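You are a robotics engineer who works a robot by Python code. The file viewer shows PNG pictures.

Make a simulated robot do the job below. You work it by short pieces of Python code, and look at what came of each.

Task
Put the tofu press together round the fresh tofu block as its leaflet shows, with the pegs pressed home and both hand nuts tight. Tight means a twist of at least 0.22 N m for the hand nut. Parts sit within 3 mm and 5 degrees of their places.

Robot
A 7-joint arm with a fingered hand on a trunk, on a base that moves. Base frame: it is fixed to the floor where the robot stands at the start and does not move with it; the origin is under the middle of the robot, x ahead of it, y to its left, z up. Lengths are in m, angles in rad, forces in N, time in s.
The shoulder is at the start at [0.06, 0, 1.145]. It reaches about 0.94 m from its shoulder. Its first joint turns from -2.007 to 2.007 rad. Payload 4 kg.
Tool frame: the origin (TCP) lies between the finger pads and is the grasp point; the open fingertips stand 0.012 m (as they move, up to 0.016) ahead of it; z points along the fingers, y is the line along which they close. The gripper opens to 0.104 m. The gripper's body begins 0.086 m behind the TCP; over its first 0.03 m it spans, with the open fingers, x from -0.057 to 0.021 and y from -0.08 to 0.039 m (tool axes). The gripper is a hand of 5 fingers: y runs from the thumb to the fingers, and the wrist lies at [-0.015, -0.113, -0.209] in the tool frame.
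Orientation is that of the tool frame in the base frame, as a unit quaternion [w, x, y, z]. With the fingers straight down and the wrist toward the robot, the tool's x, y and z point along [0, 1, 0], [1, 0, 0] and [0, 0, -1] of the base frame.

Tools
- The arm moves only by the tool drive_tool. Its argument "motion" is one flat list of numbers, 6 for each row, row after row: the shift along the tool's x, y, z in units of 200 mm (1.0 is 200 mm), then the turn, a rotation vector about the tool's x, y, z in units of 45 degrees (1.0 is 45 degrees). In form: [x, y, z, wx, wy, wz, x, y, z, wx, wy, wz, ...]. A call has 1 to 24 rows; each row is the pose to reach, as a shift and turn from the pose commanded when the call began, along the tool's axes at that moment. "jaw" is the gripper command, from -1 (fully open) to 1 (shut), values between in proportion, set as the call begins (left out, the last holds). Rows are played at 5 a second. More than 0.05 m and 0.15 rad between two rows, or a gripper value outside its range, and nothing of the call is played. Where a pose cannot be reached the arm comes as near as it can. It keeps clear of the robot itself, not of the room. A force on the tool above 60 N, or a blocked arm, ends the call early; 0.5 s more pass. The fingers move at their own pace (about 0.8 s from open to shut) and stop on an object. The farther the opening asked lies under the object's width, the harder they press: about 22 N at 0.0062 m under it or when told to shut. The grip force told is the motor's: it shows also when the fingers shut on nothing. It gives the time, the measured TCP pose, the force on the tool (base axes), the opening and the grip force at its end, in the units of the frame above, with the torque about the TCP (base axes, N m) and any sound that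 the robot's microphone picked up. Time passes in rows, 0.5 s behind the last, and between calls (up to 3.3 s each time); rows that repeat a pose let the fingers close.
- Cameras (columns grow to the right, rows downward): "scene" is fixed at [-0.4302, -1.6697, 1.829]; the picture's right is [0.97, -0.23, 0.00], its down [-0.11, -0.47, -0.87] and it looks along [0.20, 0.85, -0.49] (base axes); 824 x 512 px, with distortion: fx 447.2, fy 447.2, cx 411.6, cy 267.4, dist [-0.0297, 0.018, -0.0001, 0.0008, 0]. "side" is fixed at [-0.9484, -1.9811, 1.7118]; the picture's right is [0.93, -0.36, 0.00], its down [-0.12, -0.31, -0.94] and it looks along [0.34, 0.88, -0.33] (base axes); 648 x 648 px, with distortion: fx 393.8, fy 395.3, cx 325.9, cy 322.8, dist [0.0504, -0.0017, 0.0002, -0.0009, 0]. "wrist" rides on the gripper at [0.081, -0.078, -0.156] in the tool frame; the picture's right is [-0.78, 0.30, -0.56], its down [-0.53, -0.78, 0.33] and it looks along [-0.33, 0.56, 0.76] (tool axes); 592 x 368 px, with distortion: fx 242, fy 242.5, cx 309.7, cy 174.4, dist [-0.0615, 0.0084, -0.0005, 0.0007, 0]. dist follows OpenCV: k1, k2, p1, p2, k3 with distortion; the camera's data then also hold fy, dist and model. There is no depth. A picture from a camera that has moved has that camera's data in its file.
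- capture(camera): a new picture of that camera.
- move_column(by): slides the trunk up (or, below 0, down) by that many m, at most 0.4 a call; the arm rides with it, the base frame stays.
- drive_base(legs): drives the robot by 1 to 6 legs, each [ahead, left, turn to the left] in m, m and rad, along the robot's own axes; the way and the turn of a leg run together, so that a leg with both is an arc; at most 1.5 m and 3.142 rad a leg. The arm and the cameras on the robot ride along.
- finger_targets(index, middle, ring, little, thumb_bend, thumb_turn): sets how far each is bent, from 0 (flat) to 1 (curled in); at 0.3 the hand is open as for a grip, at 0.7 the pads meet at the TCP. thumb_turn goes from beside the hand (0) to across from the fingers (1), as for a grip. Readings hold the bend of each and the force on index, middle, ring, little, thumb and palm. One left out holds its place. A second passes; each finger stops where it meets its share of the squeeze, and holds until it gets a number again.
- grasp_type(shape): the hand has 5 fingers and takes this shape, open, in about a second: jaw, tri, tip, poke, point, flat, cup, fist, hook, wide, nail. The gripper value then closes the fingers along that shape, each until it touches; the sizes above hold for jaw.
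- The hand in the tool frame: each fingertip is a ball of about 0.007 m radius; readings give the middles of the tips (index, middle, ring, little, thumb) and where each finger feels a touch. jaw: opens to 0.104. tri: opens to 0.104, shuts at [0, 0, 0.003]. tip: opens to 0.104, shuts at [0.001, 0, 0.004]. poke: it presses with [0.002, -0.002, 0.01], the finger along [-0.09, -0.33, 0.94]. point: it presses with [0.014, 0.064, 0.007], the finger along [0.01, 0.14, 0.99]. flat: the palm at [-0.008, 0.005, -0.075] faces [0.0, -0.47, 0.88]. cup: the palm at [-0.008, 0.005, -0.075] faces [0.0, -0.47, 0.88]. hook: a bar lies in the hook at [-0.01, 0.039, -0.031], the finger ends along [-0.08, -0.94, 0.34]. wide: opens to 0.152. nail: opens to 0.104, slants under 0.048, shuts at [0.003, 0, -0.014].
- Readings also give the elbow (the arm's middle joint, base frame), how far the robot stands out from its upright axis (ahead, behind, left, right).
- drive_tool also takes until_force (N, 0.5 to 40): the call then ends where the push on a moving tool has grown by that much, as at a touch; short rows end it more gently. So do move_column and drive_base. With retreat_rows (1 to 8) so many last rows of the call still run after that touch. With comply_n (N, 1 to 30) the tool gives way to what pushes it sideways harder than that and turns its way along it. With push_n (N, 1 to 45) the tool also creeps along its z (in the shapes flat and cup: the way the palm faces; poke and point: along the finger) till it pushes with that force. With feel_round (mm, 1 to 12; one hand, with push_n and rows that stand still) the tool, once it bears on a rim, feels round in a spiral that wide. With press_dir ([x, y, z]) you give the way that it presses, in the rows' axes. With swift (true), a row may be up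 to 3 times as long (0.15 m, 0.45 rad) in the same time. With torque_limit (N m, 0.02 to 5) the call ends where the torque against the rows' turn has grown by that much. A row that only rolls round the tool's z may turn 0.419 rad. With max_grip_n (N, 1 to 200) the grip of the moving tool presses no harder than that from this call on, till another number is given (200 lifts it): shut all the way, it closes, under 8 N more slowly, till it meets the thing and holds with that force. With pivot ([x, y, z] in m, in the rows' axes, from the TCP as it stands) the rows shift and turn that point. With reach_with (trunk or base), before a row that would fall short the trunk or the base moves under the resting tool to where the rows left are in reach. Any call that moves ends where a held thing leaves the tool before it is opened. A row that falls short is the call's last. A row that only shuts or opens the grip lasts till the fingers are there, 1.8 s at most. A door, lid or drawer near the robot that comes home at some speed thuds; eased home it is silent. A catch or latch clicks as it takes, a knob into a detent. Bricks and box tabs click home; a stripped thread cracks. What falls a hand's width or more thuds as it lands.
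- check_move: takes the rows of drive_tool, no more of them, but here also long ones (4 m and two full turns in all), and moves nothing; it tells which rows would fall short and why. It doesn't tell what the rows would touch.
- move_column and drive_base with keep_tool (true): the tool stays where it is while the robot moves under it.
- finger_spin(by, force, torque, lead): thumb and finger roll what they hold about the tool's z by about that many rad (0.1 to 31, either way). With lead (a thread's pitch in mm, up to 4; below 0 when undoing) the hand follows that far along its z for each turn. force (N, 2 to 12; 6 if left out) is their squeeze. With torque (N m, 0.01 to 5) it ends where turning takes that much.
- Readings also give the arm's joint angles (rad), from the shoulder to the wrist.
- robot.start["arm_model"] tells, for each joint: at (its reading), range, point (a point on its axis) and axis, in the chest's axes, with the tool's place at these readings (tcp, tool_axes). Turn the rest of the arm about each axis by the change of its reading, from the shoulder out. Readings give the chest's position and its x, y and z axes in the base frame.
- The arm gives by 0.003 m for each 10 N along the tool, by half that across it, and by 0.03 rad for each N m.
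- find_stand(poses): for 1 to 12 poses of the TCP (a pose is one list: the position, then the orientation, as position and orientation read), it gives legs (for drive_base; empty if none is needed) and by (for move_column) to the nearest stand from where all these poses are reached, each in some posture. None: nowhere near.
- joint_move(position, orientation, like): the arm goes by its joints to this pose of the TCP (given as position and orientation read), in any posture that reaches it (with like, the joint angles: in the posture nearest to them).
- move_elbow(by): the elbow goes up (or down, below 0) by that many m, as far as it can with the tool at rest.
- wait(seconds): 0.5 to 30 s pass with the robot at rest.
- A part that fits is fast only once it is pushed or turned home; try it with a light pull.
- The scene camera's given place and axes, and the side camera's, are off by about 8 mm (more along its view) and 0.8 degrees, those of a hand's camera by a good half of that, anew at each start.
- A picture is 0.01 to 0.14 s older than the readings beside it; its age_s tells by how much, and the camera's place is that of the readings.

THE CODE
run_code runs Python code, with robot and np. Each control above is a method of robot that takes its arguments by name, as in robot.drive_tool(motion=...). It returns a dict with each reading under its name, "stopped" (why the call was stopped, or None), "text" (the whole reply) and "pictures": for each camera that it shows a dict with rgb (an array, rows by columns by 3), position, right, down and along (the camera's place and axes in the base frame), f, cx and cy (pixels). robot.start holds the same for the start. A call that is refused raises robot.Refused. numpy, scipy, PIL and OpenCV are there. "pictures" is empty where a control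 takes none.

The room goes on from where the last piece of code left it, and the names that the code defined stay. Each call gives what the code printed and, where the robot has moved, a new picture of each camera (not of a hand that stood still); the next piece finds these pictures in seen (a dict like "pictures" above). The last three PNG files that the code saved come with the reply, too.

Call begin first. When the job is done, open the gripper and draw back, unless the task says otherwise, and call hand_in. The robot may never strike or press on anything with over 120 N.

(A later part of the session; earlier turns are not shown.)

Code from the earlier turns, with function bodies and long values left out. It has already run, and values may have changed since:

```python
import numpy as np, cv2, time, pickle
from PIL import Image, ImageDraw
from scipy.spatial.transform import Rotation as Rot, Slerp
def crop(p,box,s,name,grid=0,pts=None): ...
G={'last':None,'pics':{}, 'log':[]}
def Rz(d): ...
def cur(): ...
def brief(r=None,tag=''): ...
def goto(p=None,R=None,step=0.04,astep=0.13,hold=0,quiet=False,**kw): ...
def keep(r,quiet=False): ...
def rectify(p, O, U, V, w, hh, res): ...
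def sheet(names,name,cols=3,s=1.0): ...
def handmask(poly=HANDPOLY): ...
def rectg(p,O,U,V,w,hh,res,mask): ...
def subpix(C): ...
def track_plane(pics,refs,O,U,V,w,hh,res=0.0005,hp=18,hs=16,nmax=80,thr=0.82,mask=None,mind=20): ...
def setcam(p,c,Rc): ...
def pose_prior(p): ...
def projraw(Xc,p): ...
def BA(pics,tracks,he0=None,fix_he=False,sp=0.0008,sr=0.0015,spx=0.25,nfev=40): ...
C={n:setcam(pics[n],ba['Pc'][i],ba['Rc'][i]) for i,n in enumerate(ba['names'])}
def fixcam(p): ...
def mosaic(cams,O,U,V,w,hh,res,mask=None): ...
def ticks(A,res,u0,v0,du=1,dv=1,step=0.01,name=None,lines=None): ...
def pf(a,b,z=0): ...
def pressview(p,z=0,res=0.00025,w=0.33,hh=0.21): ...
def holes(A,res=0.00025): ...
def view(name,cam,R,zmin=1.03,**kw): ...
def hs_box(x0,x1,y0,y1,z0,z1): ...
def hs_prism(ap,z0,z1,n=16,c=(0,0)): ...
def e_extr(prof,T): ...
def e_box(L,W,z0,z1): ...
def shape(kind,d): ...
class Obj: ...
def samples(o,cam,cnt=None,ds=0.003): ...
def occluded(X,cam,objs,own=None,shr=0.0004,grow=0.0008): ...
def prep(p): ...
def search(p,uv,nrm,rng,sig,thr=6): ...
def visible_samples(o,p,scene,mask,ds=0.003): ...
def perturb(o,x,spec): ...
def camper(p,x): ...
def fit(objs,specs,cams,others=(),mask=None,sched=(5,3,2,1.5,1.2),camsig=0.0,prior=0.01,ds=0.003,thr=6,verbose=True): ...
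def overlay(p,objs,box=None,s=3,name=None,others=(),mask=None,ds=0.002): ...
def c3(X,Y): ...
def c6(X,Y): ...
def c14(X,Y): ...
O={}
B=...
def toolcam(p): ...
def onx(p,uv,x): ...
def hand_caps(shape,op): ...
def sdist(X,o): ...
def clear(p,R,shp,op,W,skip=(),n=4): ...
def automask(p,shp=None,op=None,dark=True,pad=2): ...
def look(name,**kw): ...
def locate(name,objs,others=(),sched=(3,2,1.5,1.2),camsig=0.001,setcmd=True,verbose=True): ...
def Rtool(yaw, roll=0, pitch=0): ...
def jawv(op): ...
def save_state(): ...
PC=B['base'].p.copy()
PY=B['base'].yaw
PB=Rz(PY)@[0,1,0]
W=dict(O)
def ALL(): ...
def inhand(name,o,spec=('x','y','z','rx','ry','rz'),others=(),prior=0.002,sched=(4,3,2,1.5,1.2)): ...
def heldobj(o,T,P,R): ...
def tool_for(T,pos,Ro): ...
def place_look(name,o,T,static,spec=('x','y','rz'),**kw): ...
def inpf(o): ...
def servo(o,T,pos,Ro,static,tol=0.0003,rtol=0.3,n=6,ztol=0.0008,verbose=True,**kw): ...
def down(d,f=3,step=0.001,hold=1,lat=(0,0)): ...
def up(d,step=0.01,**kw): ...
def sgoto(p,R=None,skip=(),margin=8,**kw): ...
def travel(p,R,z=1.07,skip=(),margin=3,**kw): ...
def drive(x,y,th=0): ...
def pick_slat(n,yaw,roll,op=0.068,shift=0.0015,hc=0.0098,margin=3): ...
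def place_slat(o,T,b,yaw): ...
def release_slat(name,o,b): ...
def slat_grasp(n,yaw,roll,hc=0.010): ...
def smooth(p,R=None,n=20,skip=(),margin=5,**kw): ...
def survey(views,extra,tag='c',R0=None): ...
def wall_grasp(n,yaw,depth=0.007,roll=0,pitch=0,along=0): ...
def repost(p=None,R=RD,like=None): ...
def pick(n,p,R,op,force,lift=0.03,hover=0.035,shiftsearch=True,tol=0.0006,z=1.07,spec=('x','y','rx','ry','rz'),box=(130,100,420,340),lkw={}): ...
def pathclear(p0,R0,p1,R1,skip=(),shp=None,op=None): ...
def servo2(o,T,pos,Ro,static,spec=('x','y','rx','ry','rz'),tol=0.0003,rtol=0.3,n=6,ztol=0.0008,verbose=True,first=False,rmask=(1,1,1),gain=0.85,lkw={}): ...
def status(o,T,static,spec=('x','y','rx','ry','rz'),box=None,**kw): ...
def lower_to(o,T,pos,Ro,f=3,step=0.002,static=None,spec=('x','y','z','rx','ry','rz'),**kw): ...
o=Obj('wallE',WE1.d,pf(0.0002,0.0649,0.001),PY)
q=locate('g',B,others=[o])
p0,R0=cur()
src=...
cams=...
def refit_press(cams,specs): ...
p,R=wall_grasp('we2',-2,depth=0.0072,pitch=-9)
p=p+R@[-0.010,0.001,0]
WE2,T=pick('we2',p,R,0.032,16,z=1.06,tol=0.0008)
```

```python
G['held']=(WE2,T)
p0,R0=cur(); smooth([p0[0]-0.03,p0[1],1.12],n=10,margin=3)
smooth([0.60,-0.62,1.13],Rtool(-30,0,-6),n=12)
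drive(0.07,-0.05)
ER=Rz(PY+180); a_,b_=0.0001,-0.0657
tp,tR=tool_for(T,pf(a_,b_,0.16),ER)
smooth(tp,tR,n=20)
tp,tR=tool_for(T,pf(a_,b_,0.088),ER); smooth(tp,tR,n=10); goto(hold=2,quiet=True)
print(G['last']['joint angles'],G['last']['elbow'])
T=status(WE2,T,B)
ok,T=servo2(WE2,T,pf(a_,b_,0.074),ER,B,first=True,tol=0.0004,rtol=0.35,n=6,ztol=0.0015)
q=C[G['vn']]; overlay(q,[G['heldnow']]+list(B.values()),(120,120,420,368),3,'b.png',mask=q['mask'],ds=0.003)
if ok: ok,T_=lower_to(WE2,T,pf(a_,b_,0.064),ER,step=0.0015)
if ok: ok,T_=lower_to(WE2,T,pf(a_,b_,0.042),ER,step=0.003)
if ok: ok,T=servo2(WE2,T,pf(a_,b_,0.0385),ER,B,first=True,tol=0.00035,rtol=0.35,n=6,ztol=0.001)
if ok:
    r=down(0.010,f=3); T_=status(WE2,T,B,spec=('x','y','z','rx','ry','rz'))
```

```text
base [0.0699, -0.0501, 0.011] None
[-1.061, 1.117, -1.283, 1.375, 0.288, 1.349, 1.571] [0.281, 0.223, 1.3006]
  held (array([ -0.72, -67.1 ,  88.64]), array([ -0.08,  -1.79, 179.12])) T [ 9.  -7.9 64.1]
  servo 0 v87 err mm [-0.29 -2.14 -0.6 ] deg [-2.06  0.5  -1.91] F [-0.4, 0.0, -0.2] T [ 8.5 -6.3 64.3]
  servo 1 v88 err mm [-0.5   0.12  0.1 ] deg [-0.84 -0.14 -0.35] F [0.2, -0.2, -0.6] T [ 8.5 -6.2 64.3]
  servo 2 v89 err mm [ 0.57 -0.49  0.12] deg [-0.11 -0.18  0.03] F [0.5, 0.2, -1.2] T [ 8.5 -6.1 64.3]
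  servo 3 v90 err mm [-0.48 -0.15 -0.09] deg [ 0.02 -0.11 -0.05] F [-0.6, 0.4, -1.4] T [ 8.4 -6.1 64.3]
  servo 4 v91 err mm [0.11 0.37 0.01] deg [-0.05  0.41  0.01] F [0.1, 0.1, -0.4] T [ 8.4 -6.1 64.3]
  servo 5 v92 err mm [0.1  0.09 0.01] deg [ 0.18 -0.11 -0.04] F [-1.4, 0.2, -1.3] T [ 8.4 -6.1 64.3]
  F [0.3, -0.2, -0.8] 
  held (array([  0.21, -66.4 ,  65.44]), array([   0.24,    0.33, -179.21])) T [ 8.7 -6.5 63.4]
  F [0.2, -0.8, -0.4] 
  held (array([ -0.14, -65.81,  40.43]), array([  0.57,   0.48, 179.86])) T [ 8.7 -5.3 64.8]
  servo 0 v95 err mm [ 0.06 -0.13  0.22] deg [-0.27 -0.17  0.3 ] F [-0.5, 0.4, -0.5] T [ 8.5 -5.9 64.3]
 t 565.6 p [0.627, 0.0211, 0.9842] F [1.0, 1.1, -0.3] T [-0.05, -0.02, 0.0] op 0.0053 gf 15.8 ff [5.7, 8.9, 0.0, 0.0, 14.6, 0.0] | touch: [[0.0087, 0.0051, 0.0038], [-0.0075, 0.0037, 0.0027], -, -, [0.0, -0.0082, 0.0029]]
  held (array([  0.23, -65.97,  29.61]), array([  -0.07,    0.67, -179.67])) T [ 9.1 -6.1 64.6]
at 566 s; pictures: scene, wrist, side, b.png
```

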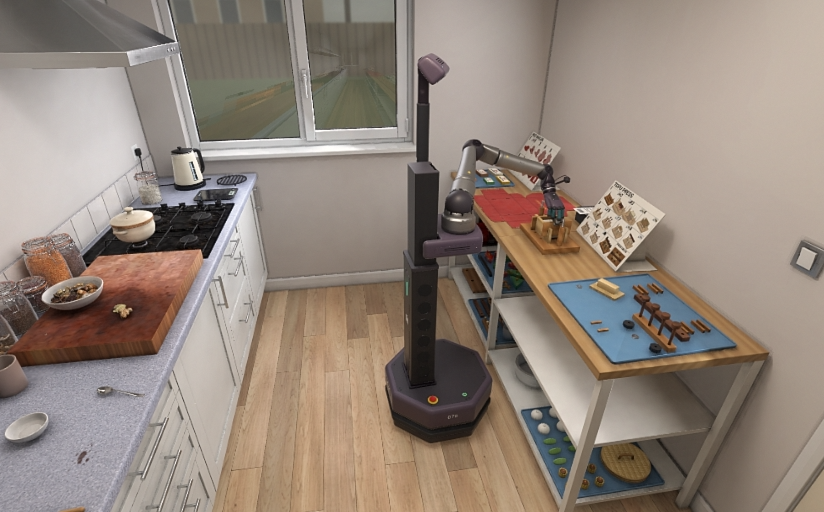

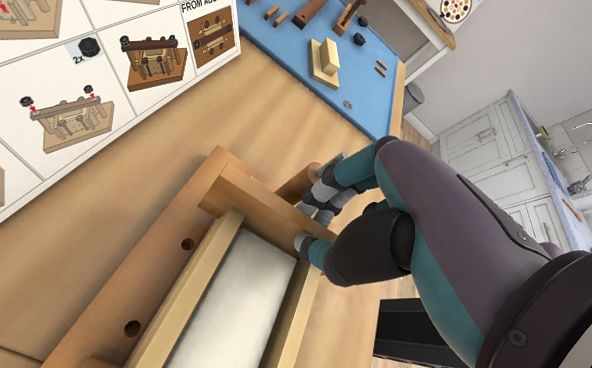

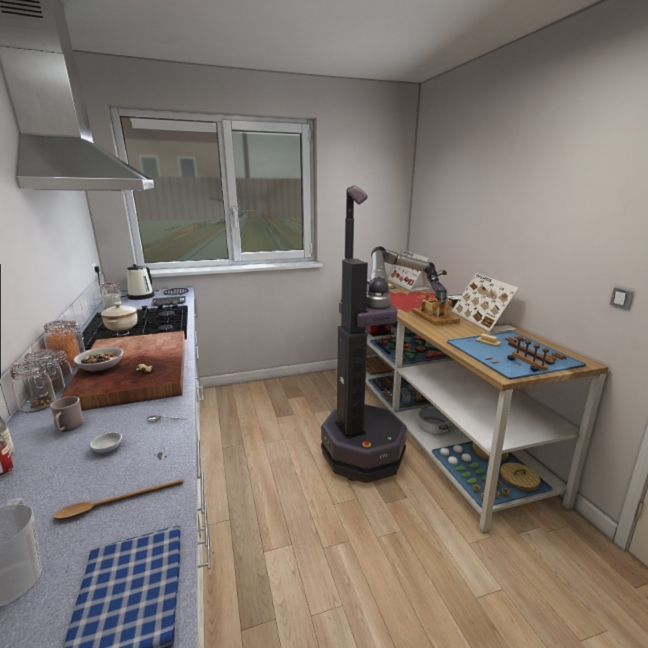

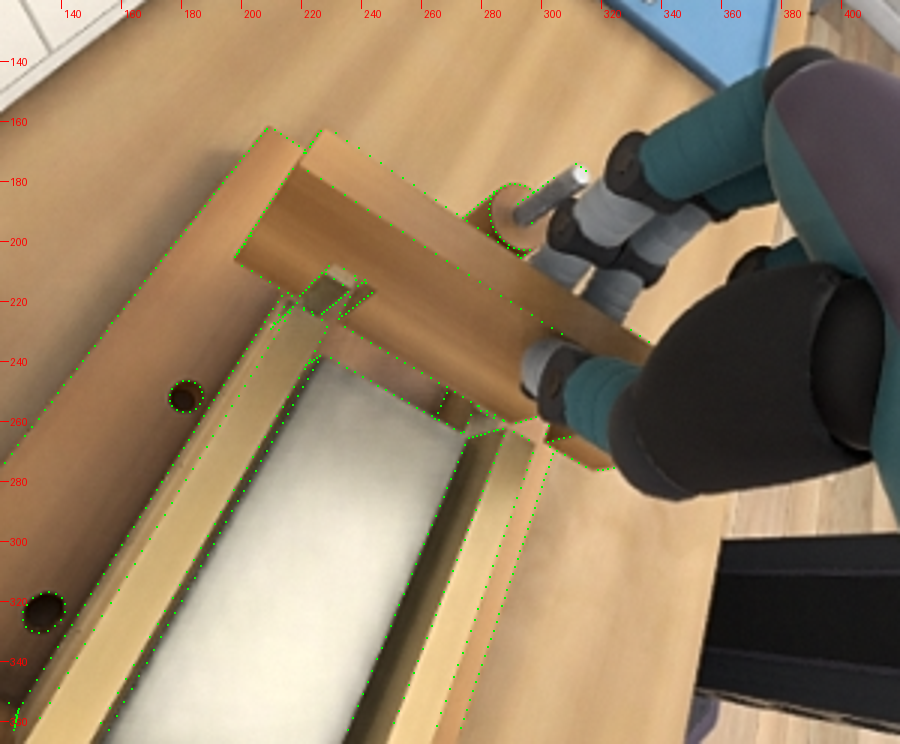

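```python
for z in(0.008,0.004,0.001):
    tp,tR=tool_for(T,pf(a_,b_,z),ER); print(z,clear(tp,tR,'tri',0.008,ALL(),n=3),clear(tp,tR,'tri',0.018,ALL(),n=2))
ok,T_=lower_to(WE2,T,pf(a_,b_,0.008),ER,step=0.002)
if ok:
    r=down(0.0065,f=3); T_=status(WE2,T,B,spec=('x','y','z','rx','ry','rz'))
```

```text
0.008 [(3.4, 'postR', [-9, 36, -30]), (7.4, 'tofu', [0, -12, 3]), (7.5, 'wl2', [-9, 11, 4])] [(0.1, 'postR', [10, 29, -24]), (7.0, 'tofu', [0, -17, 3])]
0.004 [(1.0, 'postR', [-9, 36, -30]), (3.4, 'tofu', [0, -12, 3]), (7.5, 'wl2', [-9, 11, 4])] [(-1.0, 'postR', [10, 31, -28]), (3.0, 'tofu', [0, -17, 3])]
0.001 [(-0.1, 'postR', [-9, 36, -30]), (0.4, 'tofu', [0, -12, 3]), (7.5, 'wl2', [-9, 11, 4])] [(-2.7, 'postR', [10, 33, -33]), (0.0, 'tofu', [0, -17, 3])]
  F [-0.5, 0.0, -1.1] 
  held (array([  1.08, -65.22,   6.45]), array([ -0.2 ,   0.67, 179.85])) T [ 8.8 -5.8 64.5]
 t 570.3 p [0.628, 0.0224, 0.9601] F [0.1, -0.2, 0.1] T [0.0, 0.0, -0.03] op 0.0058 gf 16.5 ff [6.5, 7.5, 0.0, 0.1, 14.8, 0.1] | touch: [[0.0096, 0.0056, 0.0031], [-0.0107, 0.0029, 0.0034], -, -, [0.0005, -0.0089, 0.0046]] ; stopped in row 8: the force on the tool changed by as much as was asked; the commanded pose now lies on the row's line, as far along as the tool got
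  held (array([  1.15, -65.79,   3.03]), array([ -0.13,   0.88, 179.28])) T [ 8.5 -5.8 64.8]
at 570 s; pictures: scene, wrist, side
```

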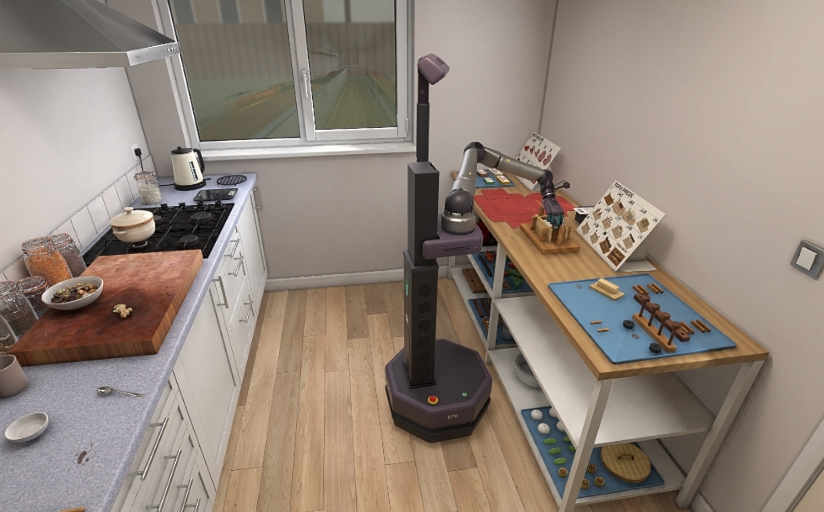

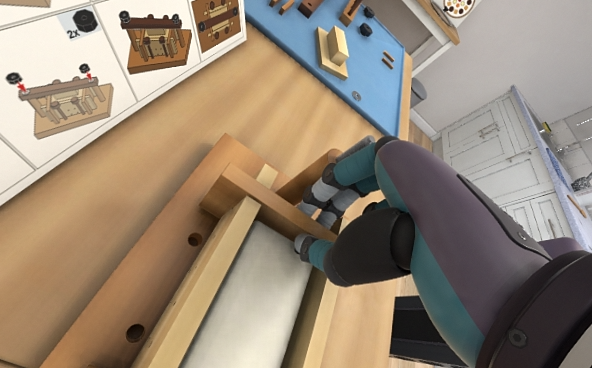

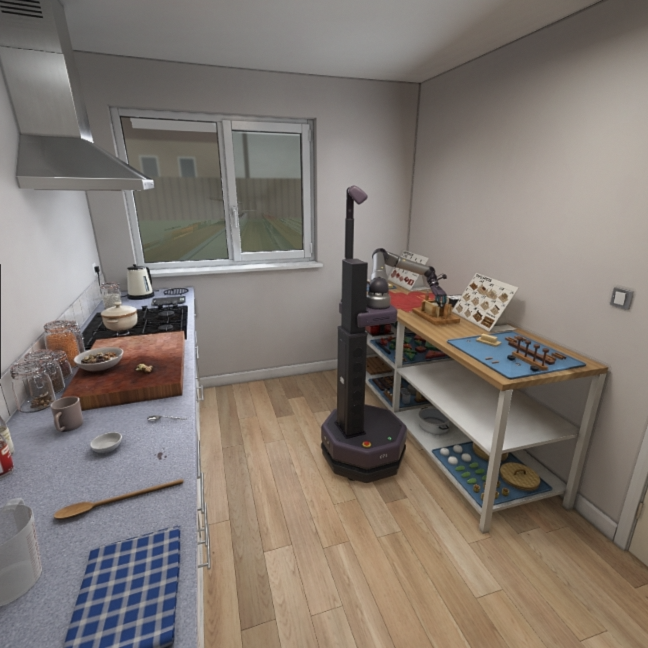

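```python
bd=G['last']['bend']; print(bd)
r=keep(robot.finger_targets(thumb_bend=float(bd[4]-0.06))); G['held']=None; bd=r['bend']; print(bd)
r=keep(robot.finger_targets(index=float(bd[0]-0.012)))
p0,R0=cur(); goto(p0-PB*0.0008+[0,0,0.005],step=0.001,hold=1)
p0,R0=cur(); goto(p0+[0,0,0.008],step=0.002,hold=1)
p0,R0=cur(); goto(p0+PB*0.006+[0,0,0.014],step=0.004,quiet=True)
up(0.05,hold=1)
goto(jaw=jawv(0.03),hold=2,quiet=True)
o=Obj('wallE',WE2.d,pf(a_,b_,0.0006),PY); W['we2']=o
cams=survey([(None,None),(pf(0.0,0.0,0.18),Rtool(PY-45)),(pf(0.0,0,0.18),Rtool(PY)),(pf(0.03,-0.09,0.18),Rtool(PY))],[o])
B['we2']=o
refit_press(cams,{k:['x','y','z','rz'] for k in('wl1','wl2','we1','we2','tofu')})
save_state()
```

```text
[0.69, 0.69, 1.0, 1.0, 0.66, 1.0]
 t 571.9 p [0.6279, 0.0224, 0.9603] F [-0.5, 0.3, 0.0] T [0.0, 0.02, 0.01] op 0.0139 gf 0.2 ff [0.2, 0.3, 0.1, 0.0, 0.1, 0.0] | mean force: [-0.08, -0.25, 0.78] ; touch: [-, [-0.0103, 0.0016, 0.0041], -, -, -]
[0.68, 0.69, 1.0, 1.0, 0.62, 1.0]
 t 573.4 p [0.6279, 0.0223, 0.9601] F [-0.6, -0.9, 0.6] T [0.01, -0.02, 0.0] op 0.0192 gf 0.6 ff [0.0, 0.4, 0.0, 0.0, 0.1, 0.0] | mean force: [-0.06, -0.21, 0.72] ; touch: [-, [-0.01, 0.0022, 0.0047], -, -, -]
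 t 575.0 p [0.6276, 0.0215, 0.9632] F [0.0, -0.6, 0.6] T [0.0, 0.01, 0.0] op 0.0191 gf 0.2 ff [0.0, 0.4, 0.0, 0.0, 0.0, 0.1] | touch: [-, [-0.0104, 0.0019, 0.0041], -, -, -]
 t 576.2 p [0.6284, 0.0213, 0.972] F [-1.1, -0.5, -0.5] T [-0.01, -0.03, 0.01] op 0.0191 gf 0.1 ff [0.1, 0.0, 0.1, 0.1, 0.0, 0.0] | 
wl1 (array([39.55,  0.5 , -4.71]), array([  0.  ,   0.  , -90.05]))
wl2 (array([-39.26,   0.48,  -4.65]), array([  0.  ,   0.  , -90.06]))
we1 (array([ 0.32, 65.99,  0.99]), array([0.  , 0.  , 0.01]))
we2 (array([ -0.37, -64.31,   1.2 ]), array([ 0.  ,  0.  , -0.12]))
tofu (array([ 0.05, -0.37, 10.79]), array([  0. ,   0. , -90.1]))
at 585 s; pictures: scene, wrist, side
```

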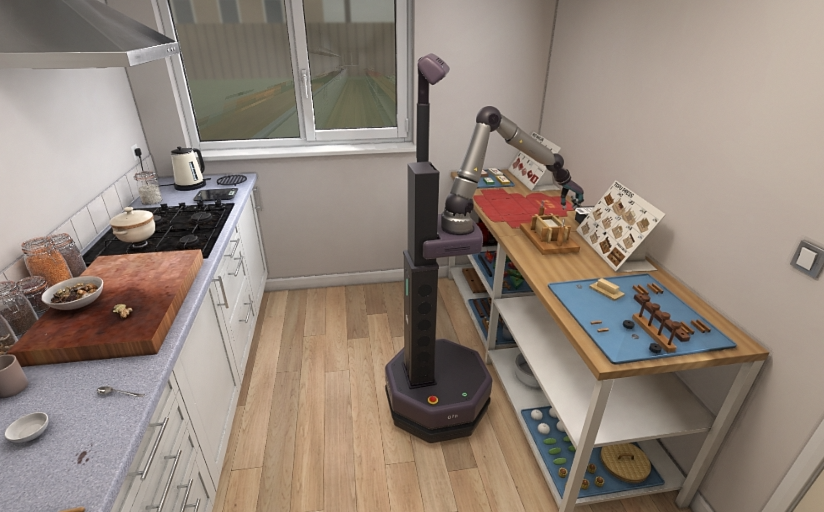

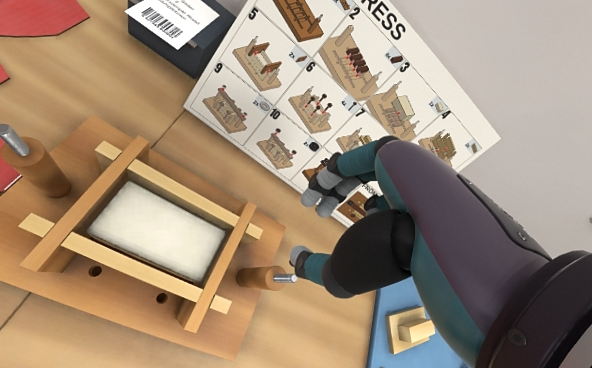

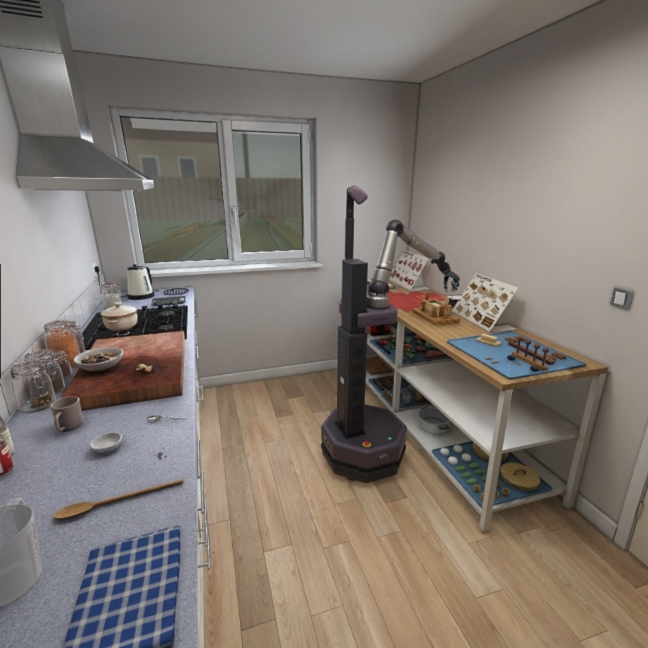

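```python
for n in('p1','p2','p3','p4'): W[n].d=np.array([0.0096,0.0912,0.0275,0.1023])
sgoto([0.58,-0.05,1.12],Rtool(-2),quiet=True)
drive(0.06,-0.50)
def peg_grasp(n,yaw=-2):
    o=W[n]; R=Rtool(yaw); return o.p+[0,0,o.d[3]-0.0058]-R@[0,0,0.0036]+R@[0,0.0022,0],R
p,R=peg_grasp('p1'); print(clear(p,R,'tri',0.044,ALL()))
P1,T=pick('p1',p,R,0.046,14,z=1.06,tol=0.0007,lift=0.035,spec=('x','y','rx','ry'),box=(200,150,380,300))
```

```text
base [0.057, -0.4833, -0.006] None
[(6.0, 'p1', [0, -30, 3]), (22.5, 'p2', [-27, 4, -32]), (51.2, 'p3', [-43, 4, -41]), (70.9, 'stand', [0, -30, 3])]
g loc [ 647.9 -595.1 1001.8] vs reading [ 0.3  0.  -0.5] n 877 med 0.09 true-cmd [-1.7 -2.8 -0.3] [ 1.2  4.4 -3.2]
  servo 0 v99 err mm [ 0.91 -1.5  -0.21] deg [-0.14 -0.12  0.28] F [-0.4, -0.7, -0.5]
  servo 3 v102 err mm [-0.01 -0.13  0.01] deg [-0.11  0.07  0.32] F [-0.1, 0.4, 0.4]
 t 601.9 p [0.6508, -0.5911, 0.9688] F [-0.2, -0.7, -0.5] T [-0.01, -0.02, 0.02] op 0.0196 gf 13.6 ff [7.1, 6.8, 0.0, 0.1, 12.7, 0.0] | mean force: [0.11, -0.01, 0.12] ; touch: [[0.0057, 0.0142, 0.004], [-0.006, 0.0116, 0.004], -, -, [0.0012, -0.0126, 0.0035]]
p1_a loc [ 649.6 -592.5  967.4] vs reading [-0.4 -0.5 -0.1] n 758 med 0.10 true-cmd [-0.1 -0.3  0.2] [-1.1 -0.  -0. ]
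 t 604.3 p [0.6487, -0.5912, 1.0028] F [1.4, 0.4, 0.1] T [-0.02, -0.01, 0.0] op 0.0196 gf 13.6 ff [7.1, 6.9, 0.0, 0.0, 12.8, 0.0] | mean force: [-0.07, -0.3, -0.29] ; touch: [[0.0054, 0.0137, 0.0041], [-0.0064, 0.0123, 0.0038], -, -, [0.001, -0.0132, 0.0033]]
p1_b loc [ 649.4 -591.8 1002.4] vs reading [ 0.4 -0.4 -0. ] n 843 med 0.09 true-cmd [-0.2  0.6  0. ] [-0.7 -0.6 -0.2]
held peg d=[  9.6  91.2  27.5 102.3] p=[ 646.7 -592.8  902. ] yaw=-0.02 tilt=1.79 n 134 med 0.09 sd [0.87 1.01 1.04 0.93]
T0 [  0.5511  -2.0679 100.356 ] T [ -0.6431  -2.6085 100.3608] [ 1.5499 -0.9234 -0.0037]
at 604 s; pictures: scene, wrist, side, a.png
```

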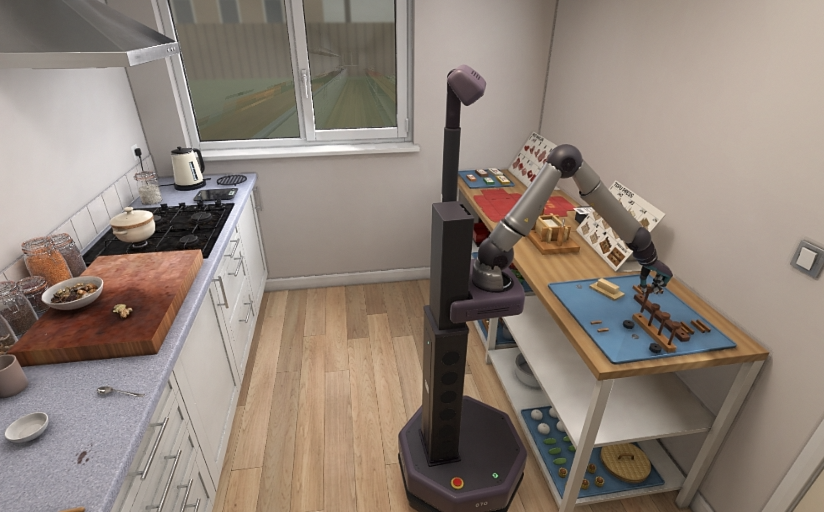

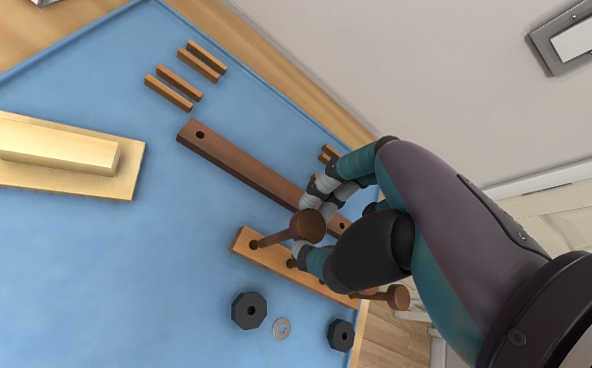

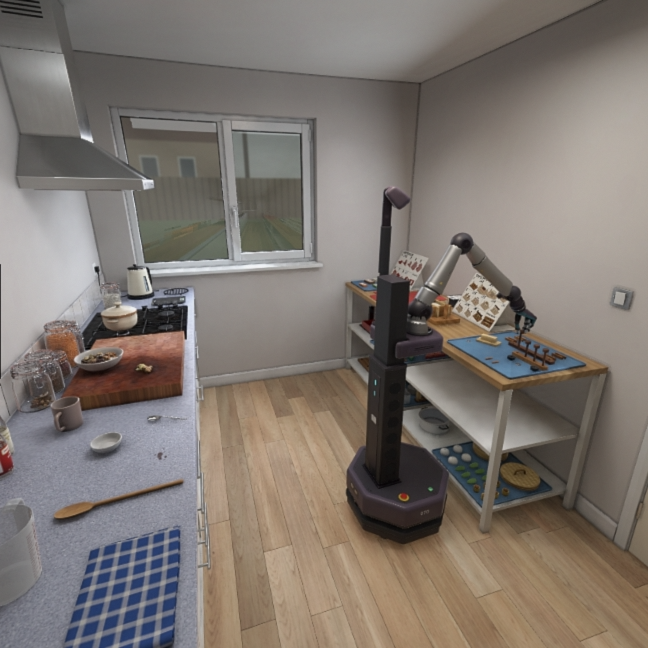

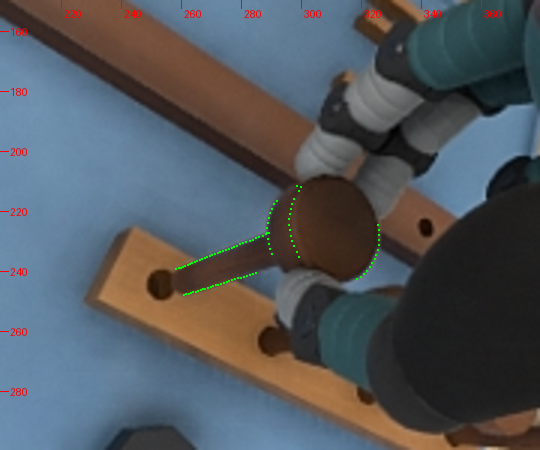

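```python
src=open('lib6.py').read()
src=src.replace("Ci=[((0,0,h),D2/2),((0,0,h2),D2/2)]; H=[hs_prism(D/2,0,h+.001)","Ci=[((0,0,h),D2/2),((0,0,h2),D2/2),((0,0,0),D/2)]; H=[hs_prism(D/2,0,h+.001)")
open('lib6.py','w').write(src); exec(src.split('class Obj')[0])
G['held']=(P1,T)
p0,R0=cur(); smooth([p0[0],p0[1],1.04],n=6,margin=2)
smooth([0.52,-0.46,1.04],n=10); smooth([0.52,-0.46,0.99],n=6); goto(hold=2,quiet=True)
q=look('pk',dark=False,pad=1); q=locate('pk',O,others=[heldobj(P1,T,q['P'],q['R'])])
for spec in (('x','y','rx','ry'),('x','y','rx','ry',0,2)):
    held=heldobj(P1,T,q['P'],q['R']); T2=inhand('pk',held,spec=spec,prior=0.004); print(T2[0]*1000,T2[1][:,2])
a=overlay(q,[held],(240,190,340,270),7,None,mask=q['mask'],ds=0.001); b=crop(q,(240,190,340,270),7,None)
Image.fromarray(np.hstack([np.array(a),np.array(b)])).save('a.png')
```

```text
pk loc [ 520.9 -460.9  990.4] vs reading [ 0.9 -0.2  0.5] n 452 med 0.10 true-cmd [ 0.9 -0.9  0.4] [-0.5  0.3 -0.2]
held peg d=[  9.6  91.2  27.5 102.3] p=[ 519.7 -462.2  890.1] yaw=-0.04 tilt=1.33 n 180 med 0.09 sd [0.29 0.33 0.4  0.4 ]
[ -0.9131  -1.1206 100.3608] [ 0.0161  0.01   -0.9998]
held peg d=[  9.7  91.2  27.3 102.3] p=[ 519.7 -462.3  890.1] yaw=-0.04 tilt=1.35 n 180 med 0.06 sd [0.31 0.36 0.41 0.4  0.21 0.24]
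[ -0.9531  -1.0768 100.3609] [ 0.0171  0.0091 -0.9998]
at 611 s; pictures: scene, wrist, side, a.png
```

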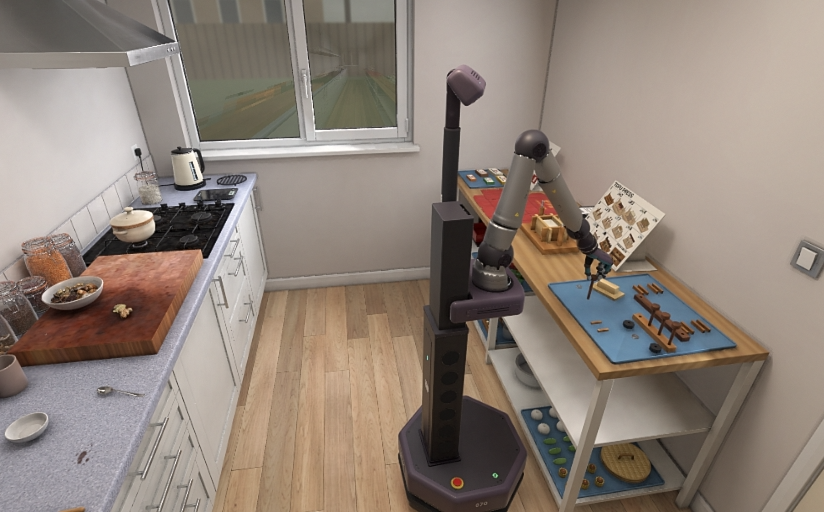

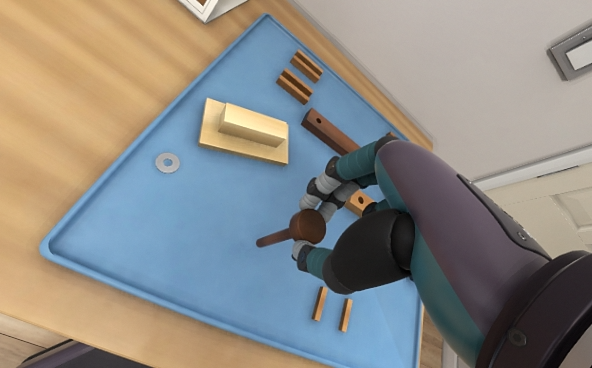

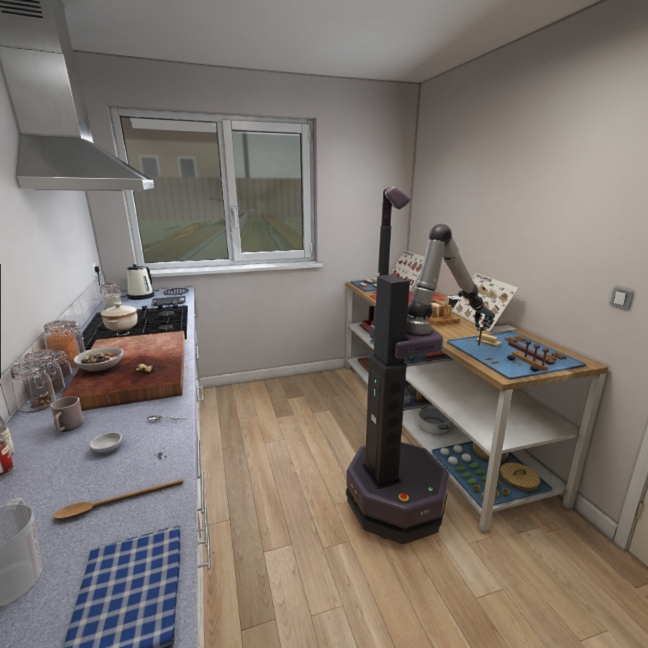

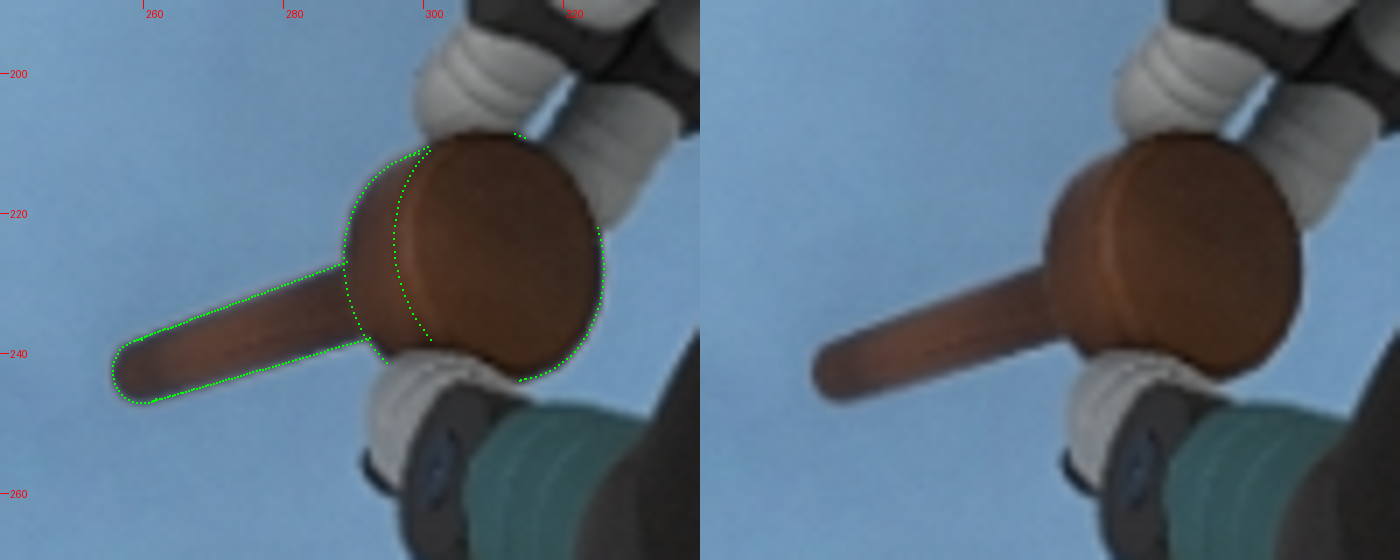

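```python
T=T2
p0,R0=cur(); goto(p0-[0,0,0.017],step=0.005,quiet=True)
down(0.012,f=2.0,step=0.0008)
q=look('pk2',dark=False,pad=1); q=locate('pk2',O,others=[heldobj(P1,T,q['P'],q['R'])])
held=heldobj(P1,T,q['P'],q['R']); T2=inhand('pk2',held,spec=('x','y','rx','ry'),prior=0.004); print(T2[0]*1000,T2[1][:,2])
keep(robot.wait(seconds=1))
up(0.02)
```

```text
t 615.8 p [0.5203, -0.4585, 0.9633] F [0.2, 0.0, -0.1] T [0.02, 0.0, -0.01] op 0.0195 gf 14.3 ff [8.2, 7.1, 0.1, 0.1, 13.2, 0.0] | touch: [[0.0056, 0.0134, 0.0051], [-0.0059, 0.0122, 0.0037], -, -, [0.0007, -0.0139, 0.0031]] ; stopped in row 15: the force on the tool changed by as much as was asked; the commanded pose now lies on the row's line, as far along as the tool got
pk2 loc [ 520.6 -460.3  963. ] vs reading [ 0.5 -0.8 -0. ] n 428 med 0.09 
held peg d=[  9.6  91.2  27.5 102.3] p=[ 519.5 -462.   862.7] yaw=-0.06 tilt=1.49 n 177 med 0.09 sd [0.29 0.33 0.4  0.4 ]
[ -1.2866  -0.9365 100.3625] [ 0.0195  0.0079 -0.9998]
 t 616.8 p [0.5209, -0.4594, 0.9633] F [-0.2, 0.7, 1.8] T [0.0, 0.01, -0.03] op 0.0195 gf 13.6 ff [8.2, 7.2, 0.0, 0.0, 13.4, 0.1] | mean force: [-0.19, 0.09, 0.34] ; touch: [[0.0063, 0.0128, 0.0047], [-0.0059, 0.012, 0.0046], -, -, [0.0009, -0.0145, 0.0031]]
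at 619 s; pictures: scene, wrist, side
```

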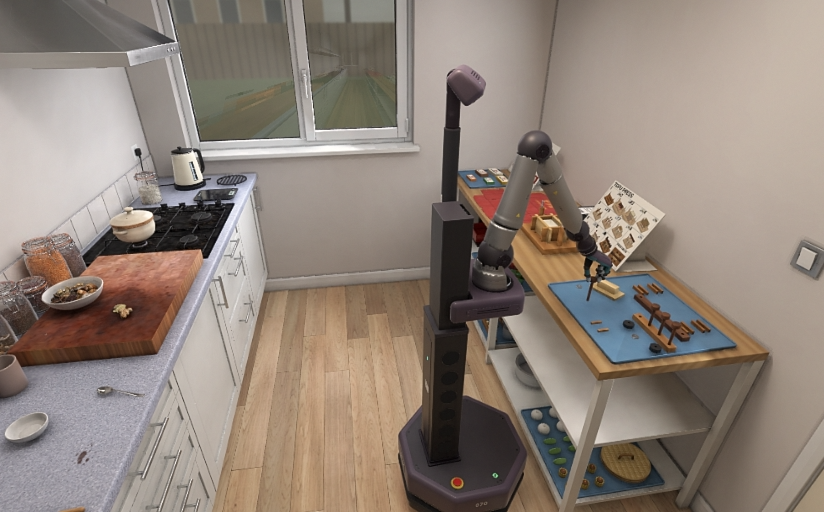

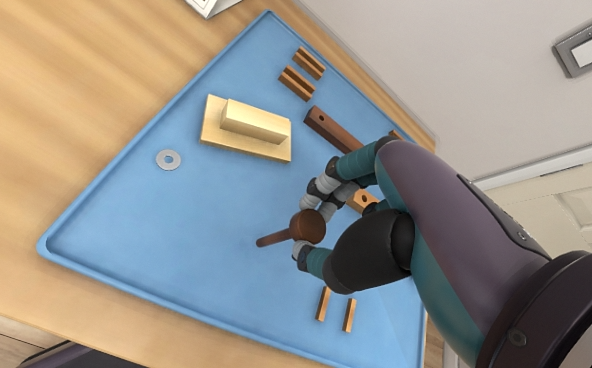

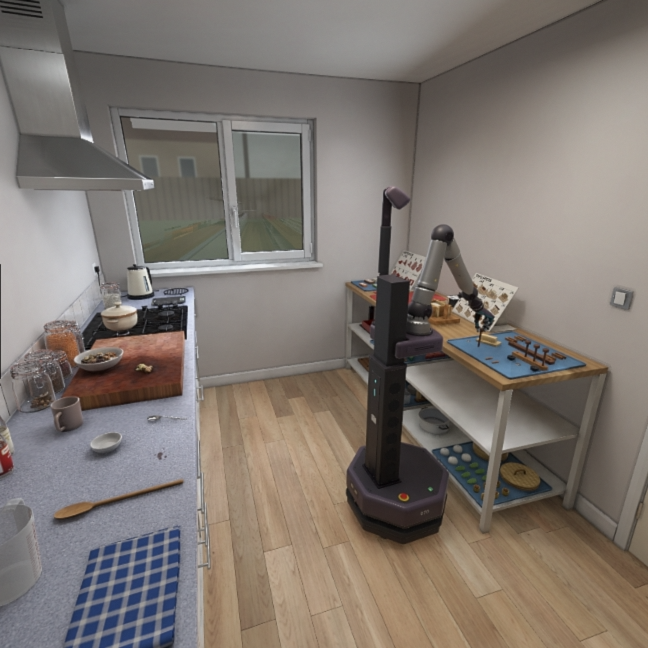

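```python
PD=np.array([0.0097,0.0872,0.0274,0.0983])
P1.d=PD.copy(); T=(T2[0]+T2[1]@[0,0,0.004],T2[1])
for n in('p2','p3','p4'): W[n].d=PD.copy(); W[n].p[2]+=0.004
q=look('pk3',dark=False,pad=1); q=locate('pk3',O,others=[heldobj(P1,T,q['P'],q['R'])])
held=heldobj(P1,T,q['P'],q['R']); T=inhand('pk3',held,spec=('x','y','rx','ry'),prior=0.004); print(T[0]*1000,T[1][:,2])
G['held']=(P1,T)
PK=dict(dark=False,pad=1)
def peg_R(T,yaw):
    # upright peg pose whose tool has about this yaw
    Rw=Rtool(yaw)@T[1]; ax=np.cross(Rw[:,2],[0,0,1]); return Rot.from_rotvec(ax).as_matrix()@Rw
def peg_to(o,T,a,b,yaw,basey):
    p0,R0=cur(); smooth([p0[0],p0[1],1.14],n=10,margin=3)
    by=G['last']['robot x, y, heading'][1]
    smooth([0.60,by+0.03,1.15],Rtool(yaw/2),n=14)
    drive(0.07,basey)
    Ro=peg_R(T,yaw)
    tp,tR=tool_for(T,pf(a*1.08,b,0.15),Ro); smooth(tp,tR,n=18)
    tp,tR=tool_for(T,pf(a*1.08,b,0.085),Ro); smooth(tp,tR,n=8); goto(hold=1,quiet=True)
    T=status(o,T,B,spec=('x','y','rx','ry'),**PK); Ro=peg_R(T,yaw)
    tp,tR=tool_for(T,pf(a*1.04,b,0.015),Ro); r=goto(tp,tR,step=0.008,hold=1,until_force=3,quiet=True); assert not r['stopped']
    T=status(o,T,B,spec=('x','y','rx','ry'),**PK); Ro=peg_R(T,yaw)
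    ok,T=servo2(o,T,pf(a,b,0.004),Ro,B,spec=('x','y','rx','ry'),first=True,tol=0.0006,rtol=0.5,n=2,rmask=(1,1,0),lkw=PK)
    q=C[G['vn']]; overlay(q,[G['heldnow']]+list(B.values()),(200,170,340,300),6,'a.png',mask=q['mask'],ds=0.002)
    return T,Ro
T,Ro=peg_to(P1,T,0.055,0.036,PY-90,0.05)
print(G['last']['joint angles'],G['last']['elbow'])
```

```text
pk3 loc [ 520.4 -460.9  982.8] vs reading [ 0.  -0.5 -0.5] n 440 med 0.09 true-cmd [-0.3 -0.6 -0.2] [-0.3  0.1 -0.4]
held peg d=[ 9.7 87.2 27.4 98.3] p=[ 518.3 -460.9  886.5] yaw=-0.07 tilt=1.24 n 175 med 0.08 sd [0.3  0.35 0.43 0.41]
[ 0.3862 -2.0135 96.3559] [ 0.0029  0.0192 -0.9998]
base [0.0662, 0.0628, -0.004] None
  held (array([59.42, 34.64, 84.16]), array([ -0.42,  -0.  , -88.34])) T [-0.2 -1.6 96.4]
  held (array([58.05, 35.03, 14.21]), array([  0.17,   0.05, -88.31])) T [ 0.2 -1.9 96.4]
  servo 0 v105 err mm [-0.08 -0.12  0.9 ] deg [ 0.16 -0.24 -0.  ] F [0.2, -0.5, 0.1] T [ 0.4 -2.1 96.4]
  servo 1 v106 err mm [ 0.45 -0.2  -0.22] deg [ 0.08 -0.18 -0.  ] F [0.2, 0.1, -0.2] T [ 0.2 -1.9 96.4]
[-0.712, 1.061, -0.826, 1.127, 0.054, 1.3, 1.784] [0.3539, 0.2598, 1.316]
at 639 s; pictures: scene, wrist, side, a.png
```

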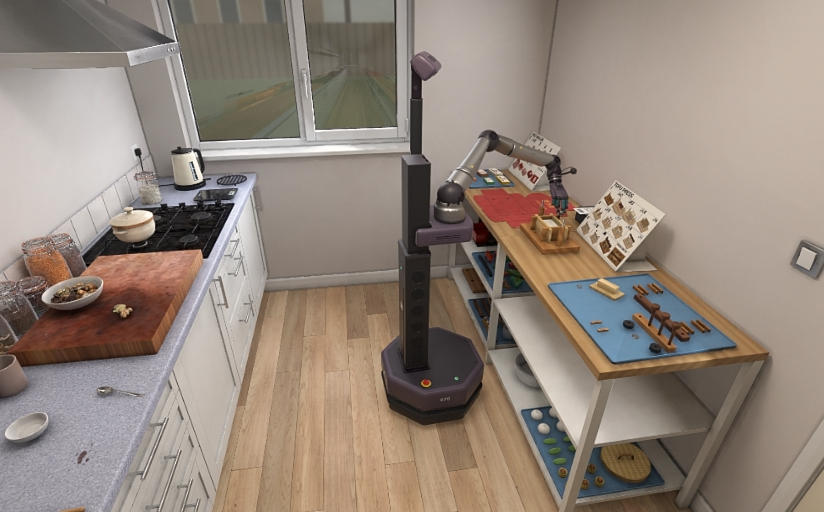

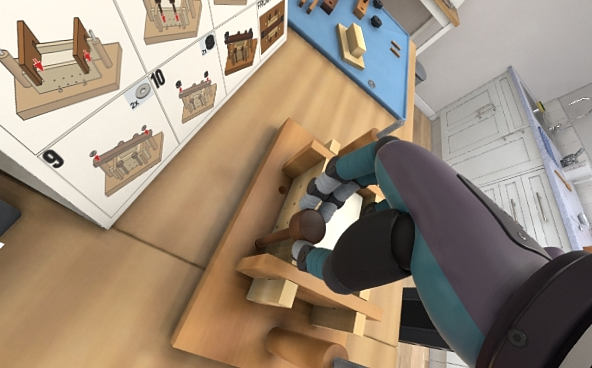

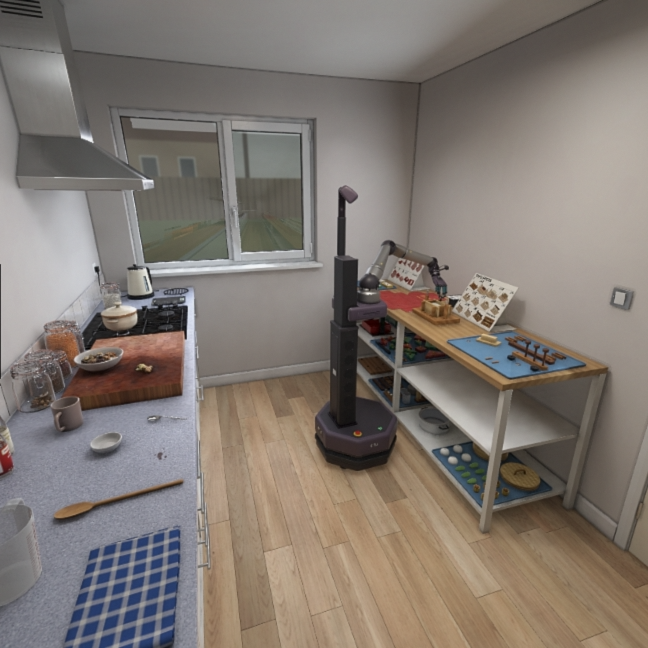

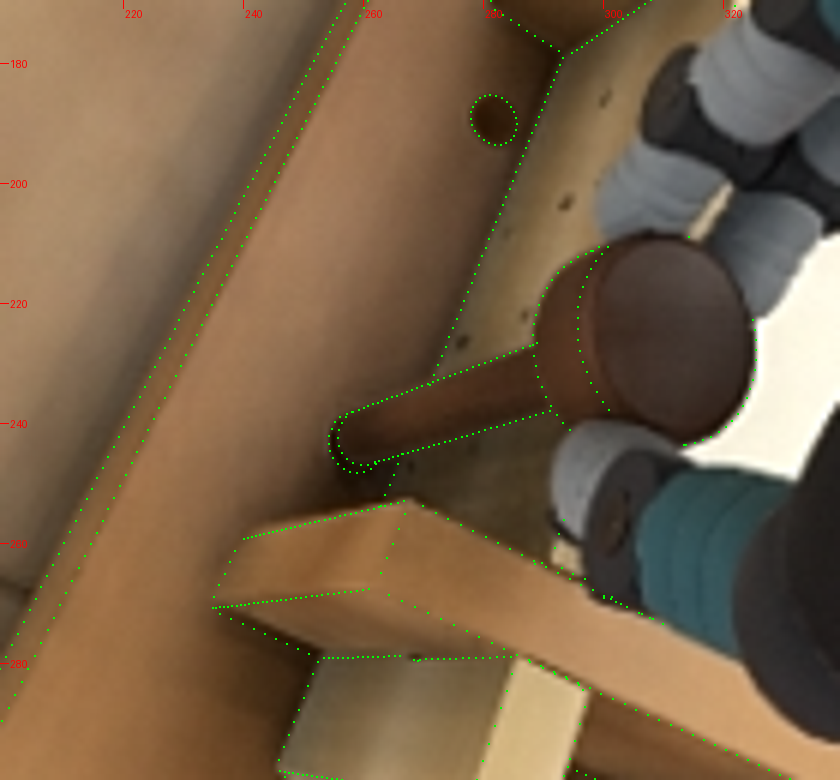

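```python
def peg_in(o,T,Ro,a,b,tries=4):
    for k in range(tries):
        ok,T=servo2(o,T,pf(a,b,0.0018),Ro,B,spec=None,first=True,tol=0.00028,rtol=0.5,n=7,rmask=(1,1,0),lkw=PK,verbose=False,gain=0.7)
        print(' aligned',ok,inpf(G['heldnow'])[0])
        r=down(0.0075,f=2.5,step=0.0007); status(o,T,B,spec=None,**PK)
        z=G['heldnow'].p[2]-PC[2]
        if z<-0.002: return True
        up(0.003)
    return False
print(peg_in(P1,T,Ro,0.055,0.036,tries=1))
```

```text
aligned True [54.75 35.92  2.03]
 t 644.8 p [0.6979, 0.1215, 0.9834] F [-0.1, 0.0, -1.4] T [-0.01, -0.01, 0.02] op 0.0197 gf 13.9 ff [8.6, 7.5, 0.0, 0.0, 13.0, 0.1] | touch: [[0.0065, 0.0129, 0.0044], [-0.0057, 0.012, 0.0038], -, -, [0.0008, -0.0139, 0.0033]] ; stopped in row 12: the force on the tool changed by as much as was asked; the commanded pose now lies on the row's line, as far along as the tool got
  held (array([54.41, 36.27, -4.99]), array([  0.1 ,  -0.01, -88.32])) T [ 0.2 -1.9 96.4]
True
at 645 s; pictures: scene, wrist, side
```

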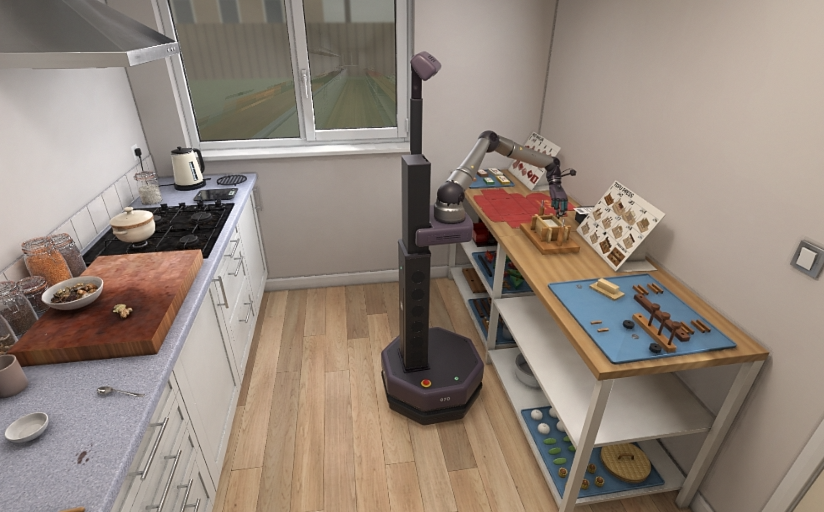

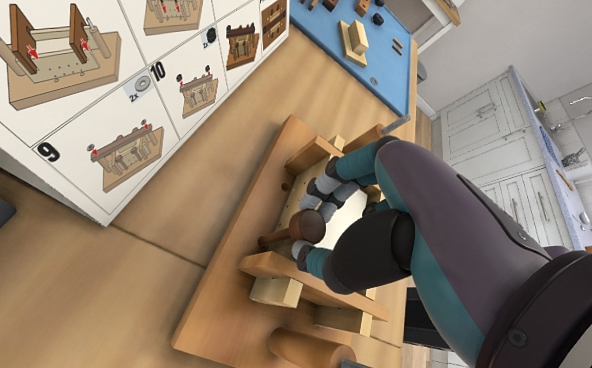

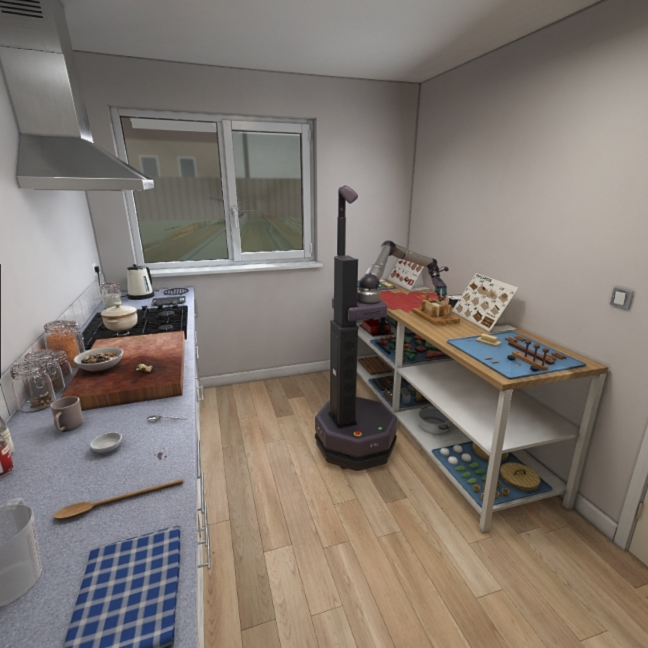

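```python
r=down(0.008,f=10,step=0.001,hold=2)
T_=status(P1,T,B,spec=('x','y','z'),**PK)
keep(robot.wait(seconds=1))
```

```text
t 647.0 p [0.698, 0.1215, 0.9792] F [0.1, 0.1, 5.9] T [0.0, -0.02, 0.02] op 0.0197 gf 14.3 ff [9.0, 7.9, 0.0, 0.1, 13.8, 0.0] | mean force: [-0.07, -0.36, 5.54] ; touch: [[0.0057, 0.0134, 0.0039], [-0.0059, 0.012, 0.0037], -, -, [0.0008, -0.0137, 0.003]]
  held (array([54.93, 35.86, -9.74]), array([  0.32,  -0.05, -88.31])) T [ 0.  -1.9 96.2]
 t 648.0 p [0.6981, 0.1215, 0.9791] F [-0.2, -0.7, 5.8] T [-0.05, 0.02, 0.01] op 0.0197 gf 14.0 ff [8.9, 7.9, 0.0, 0.0, 13.8, 0.0] | mean force: [0.13, -0.1, 5.15] ; touch: [[0.0063, 0.0126, 0.0038], [-0.0062, 0.0123, 0.0037], -, -, [0.0009, -0.0145, 0.0034]]
at 648 s; pictures: scene, wrist, side
```

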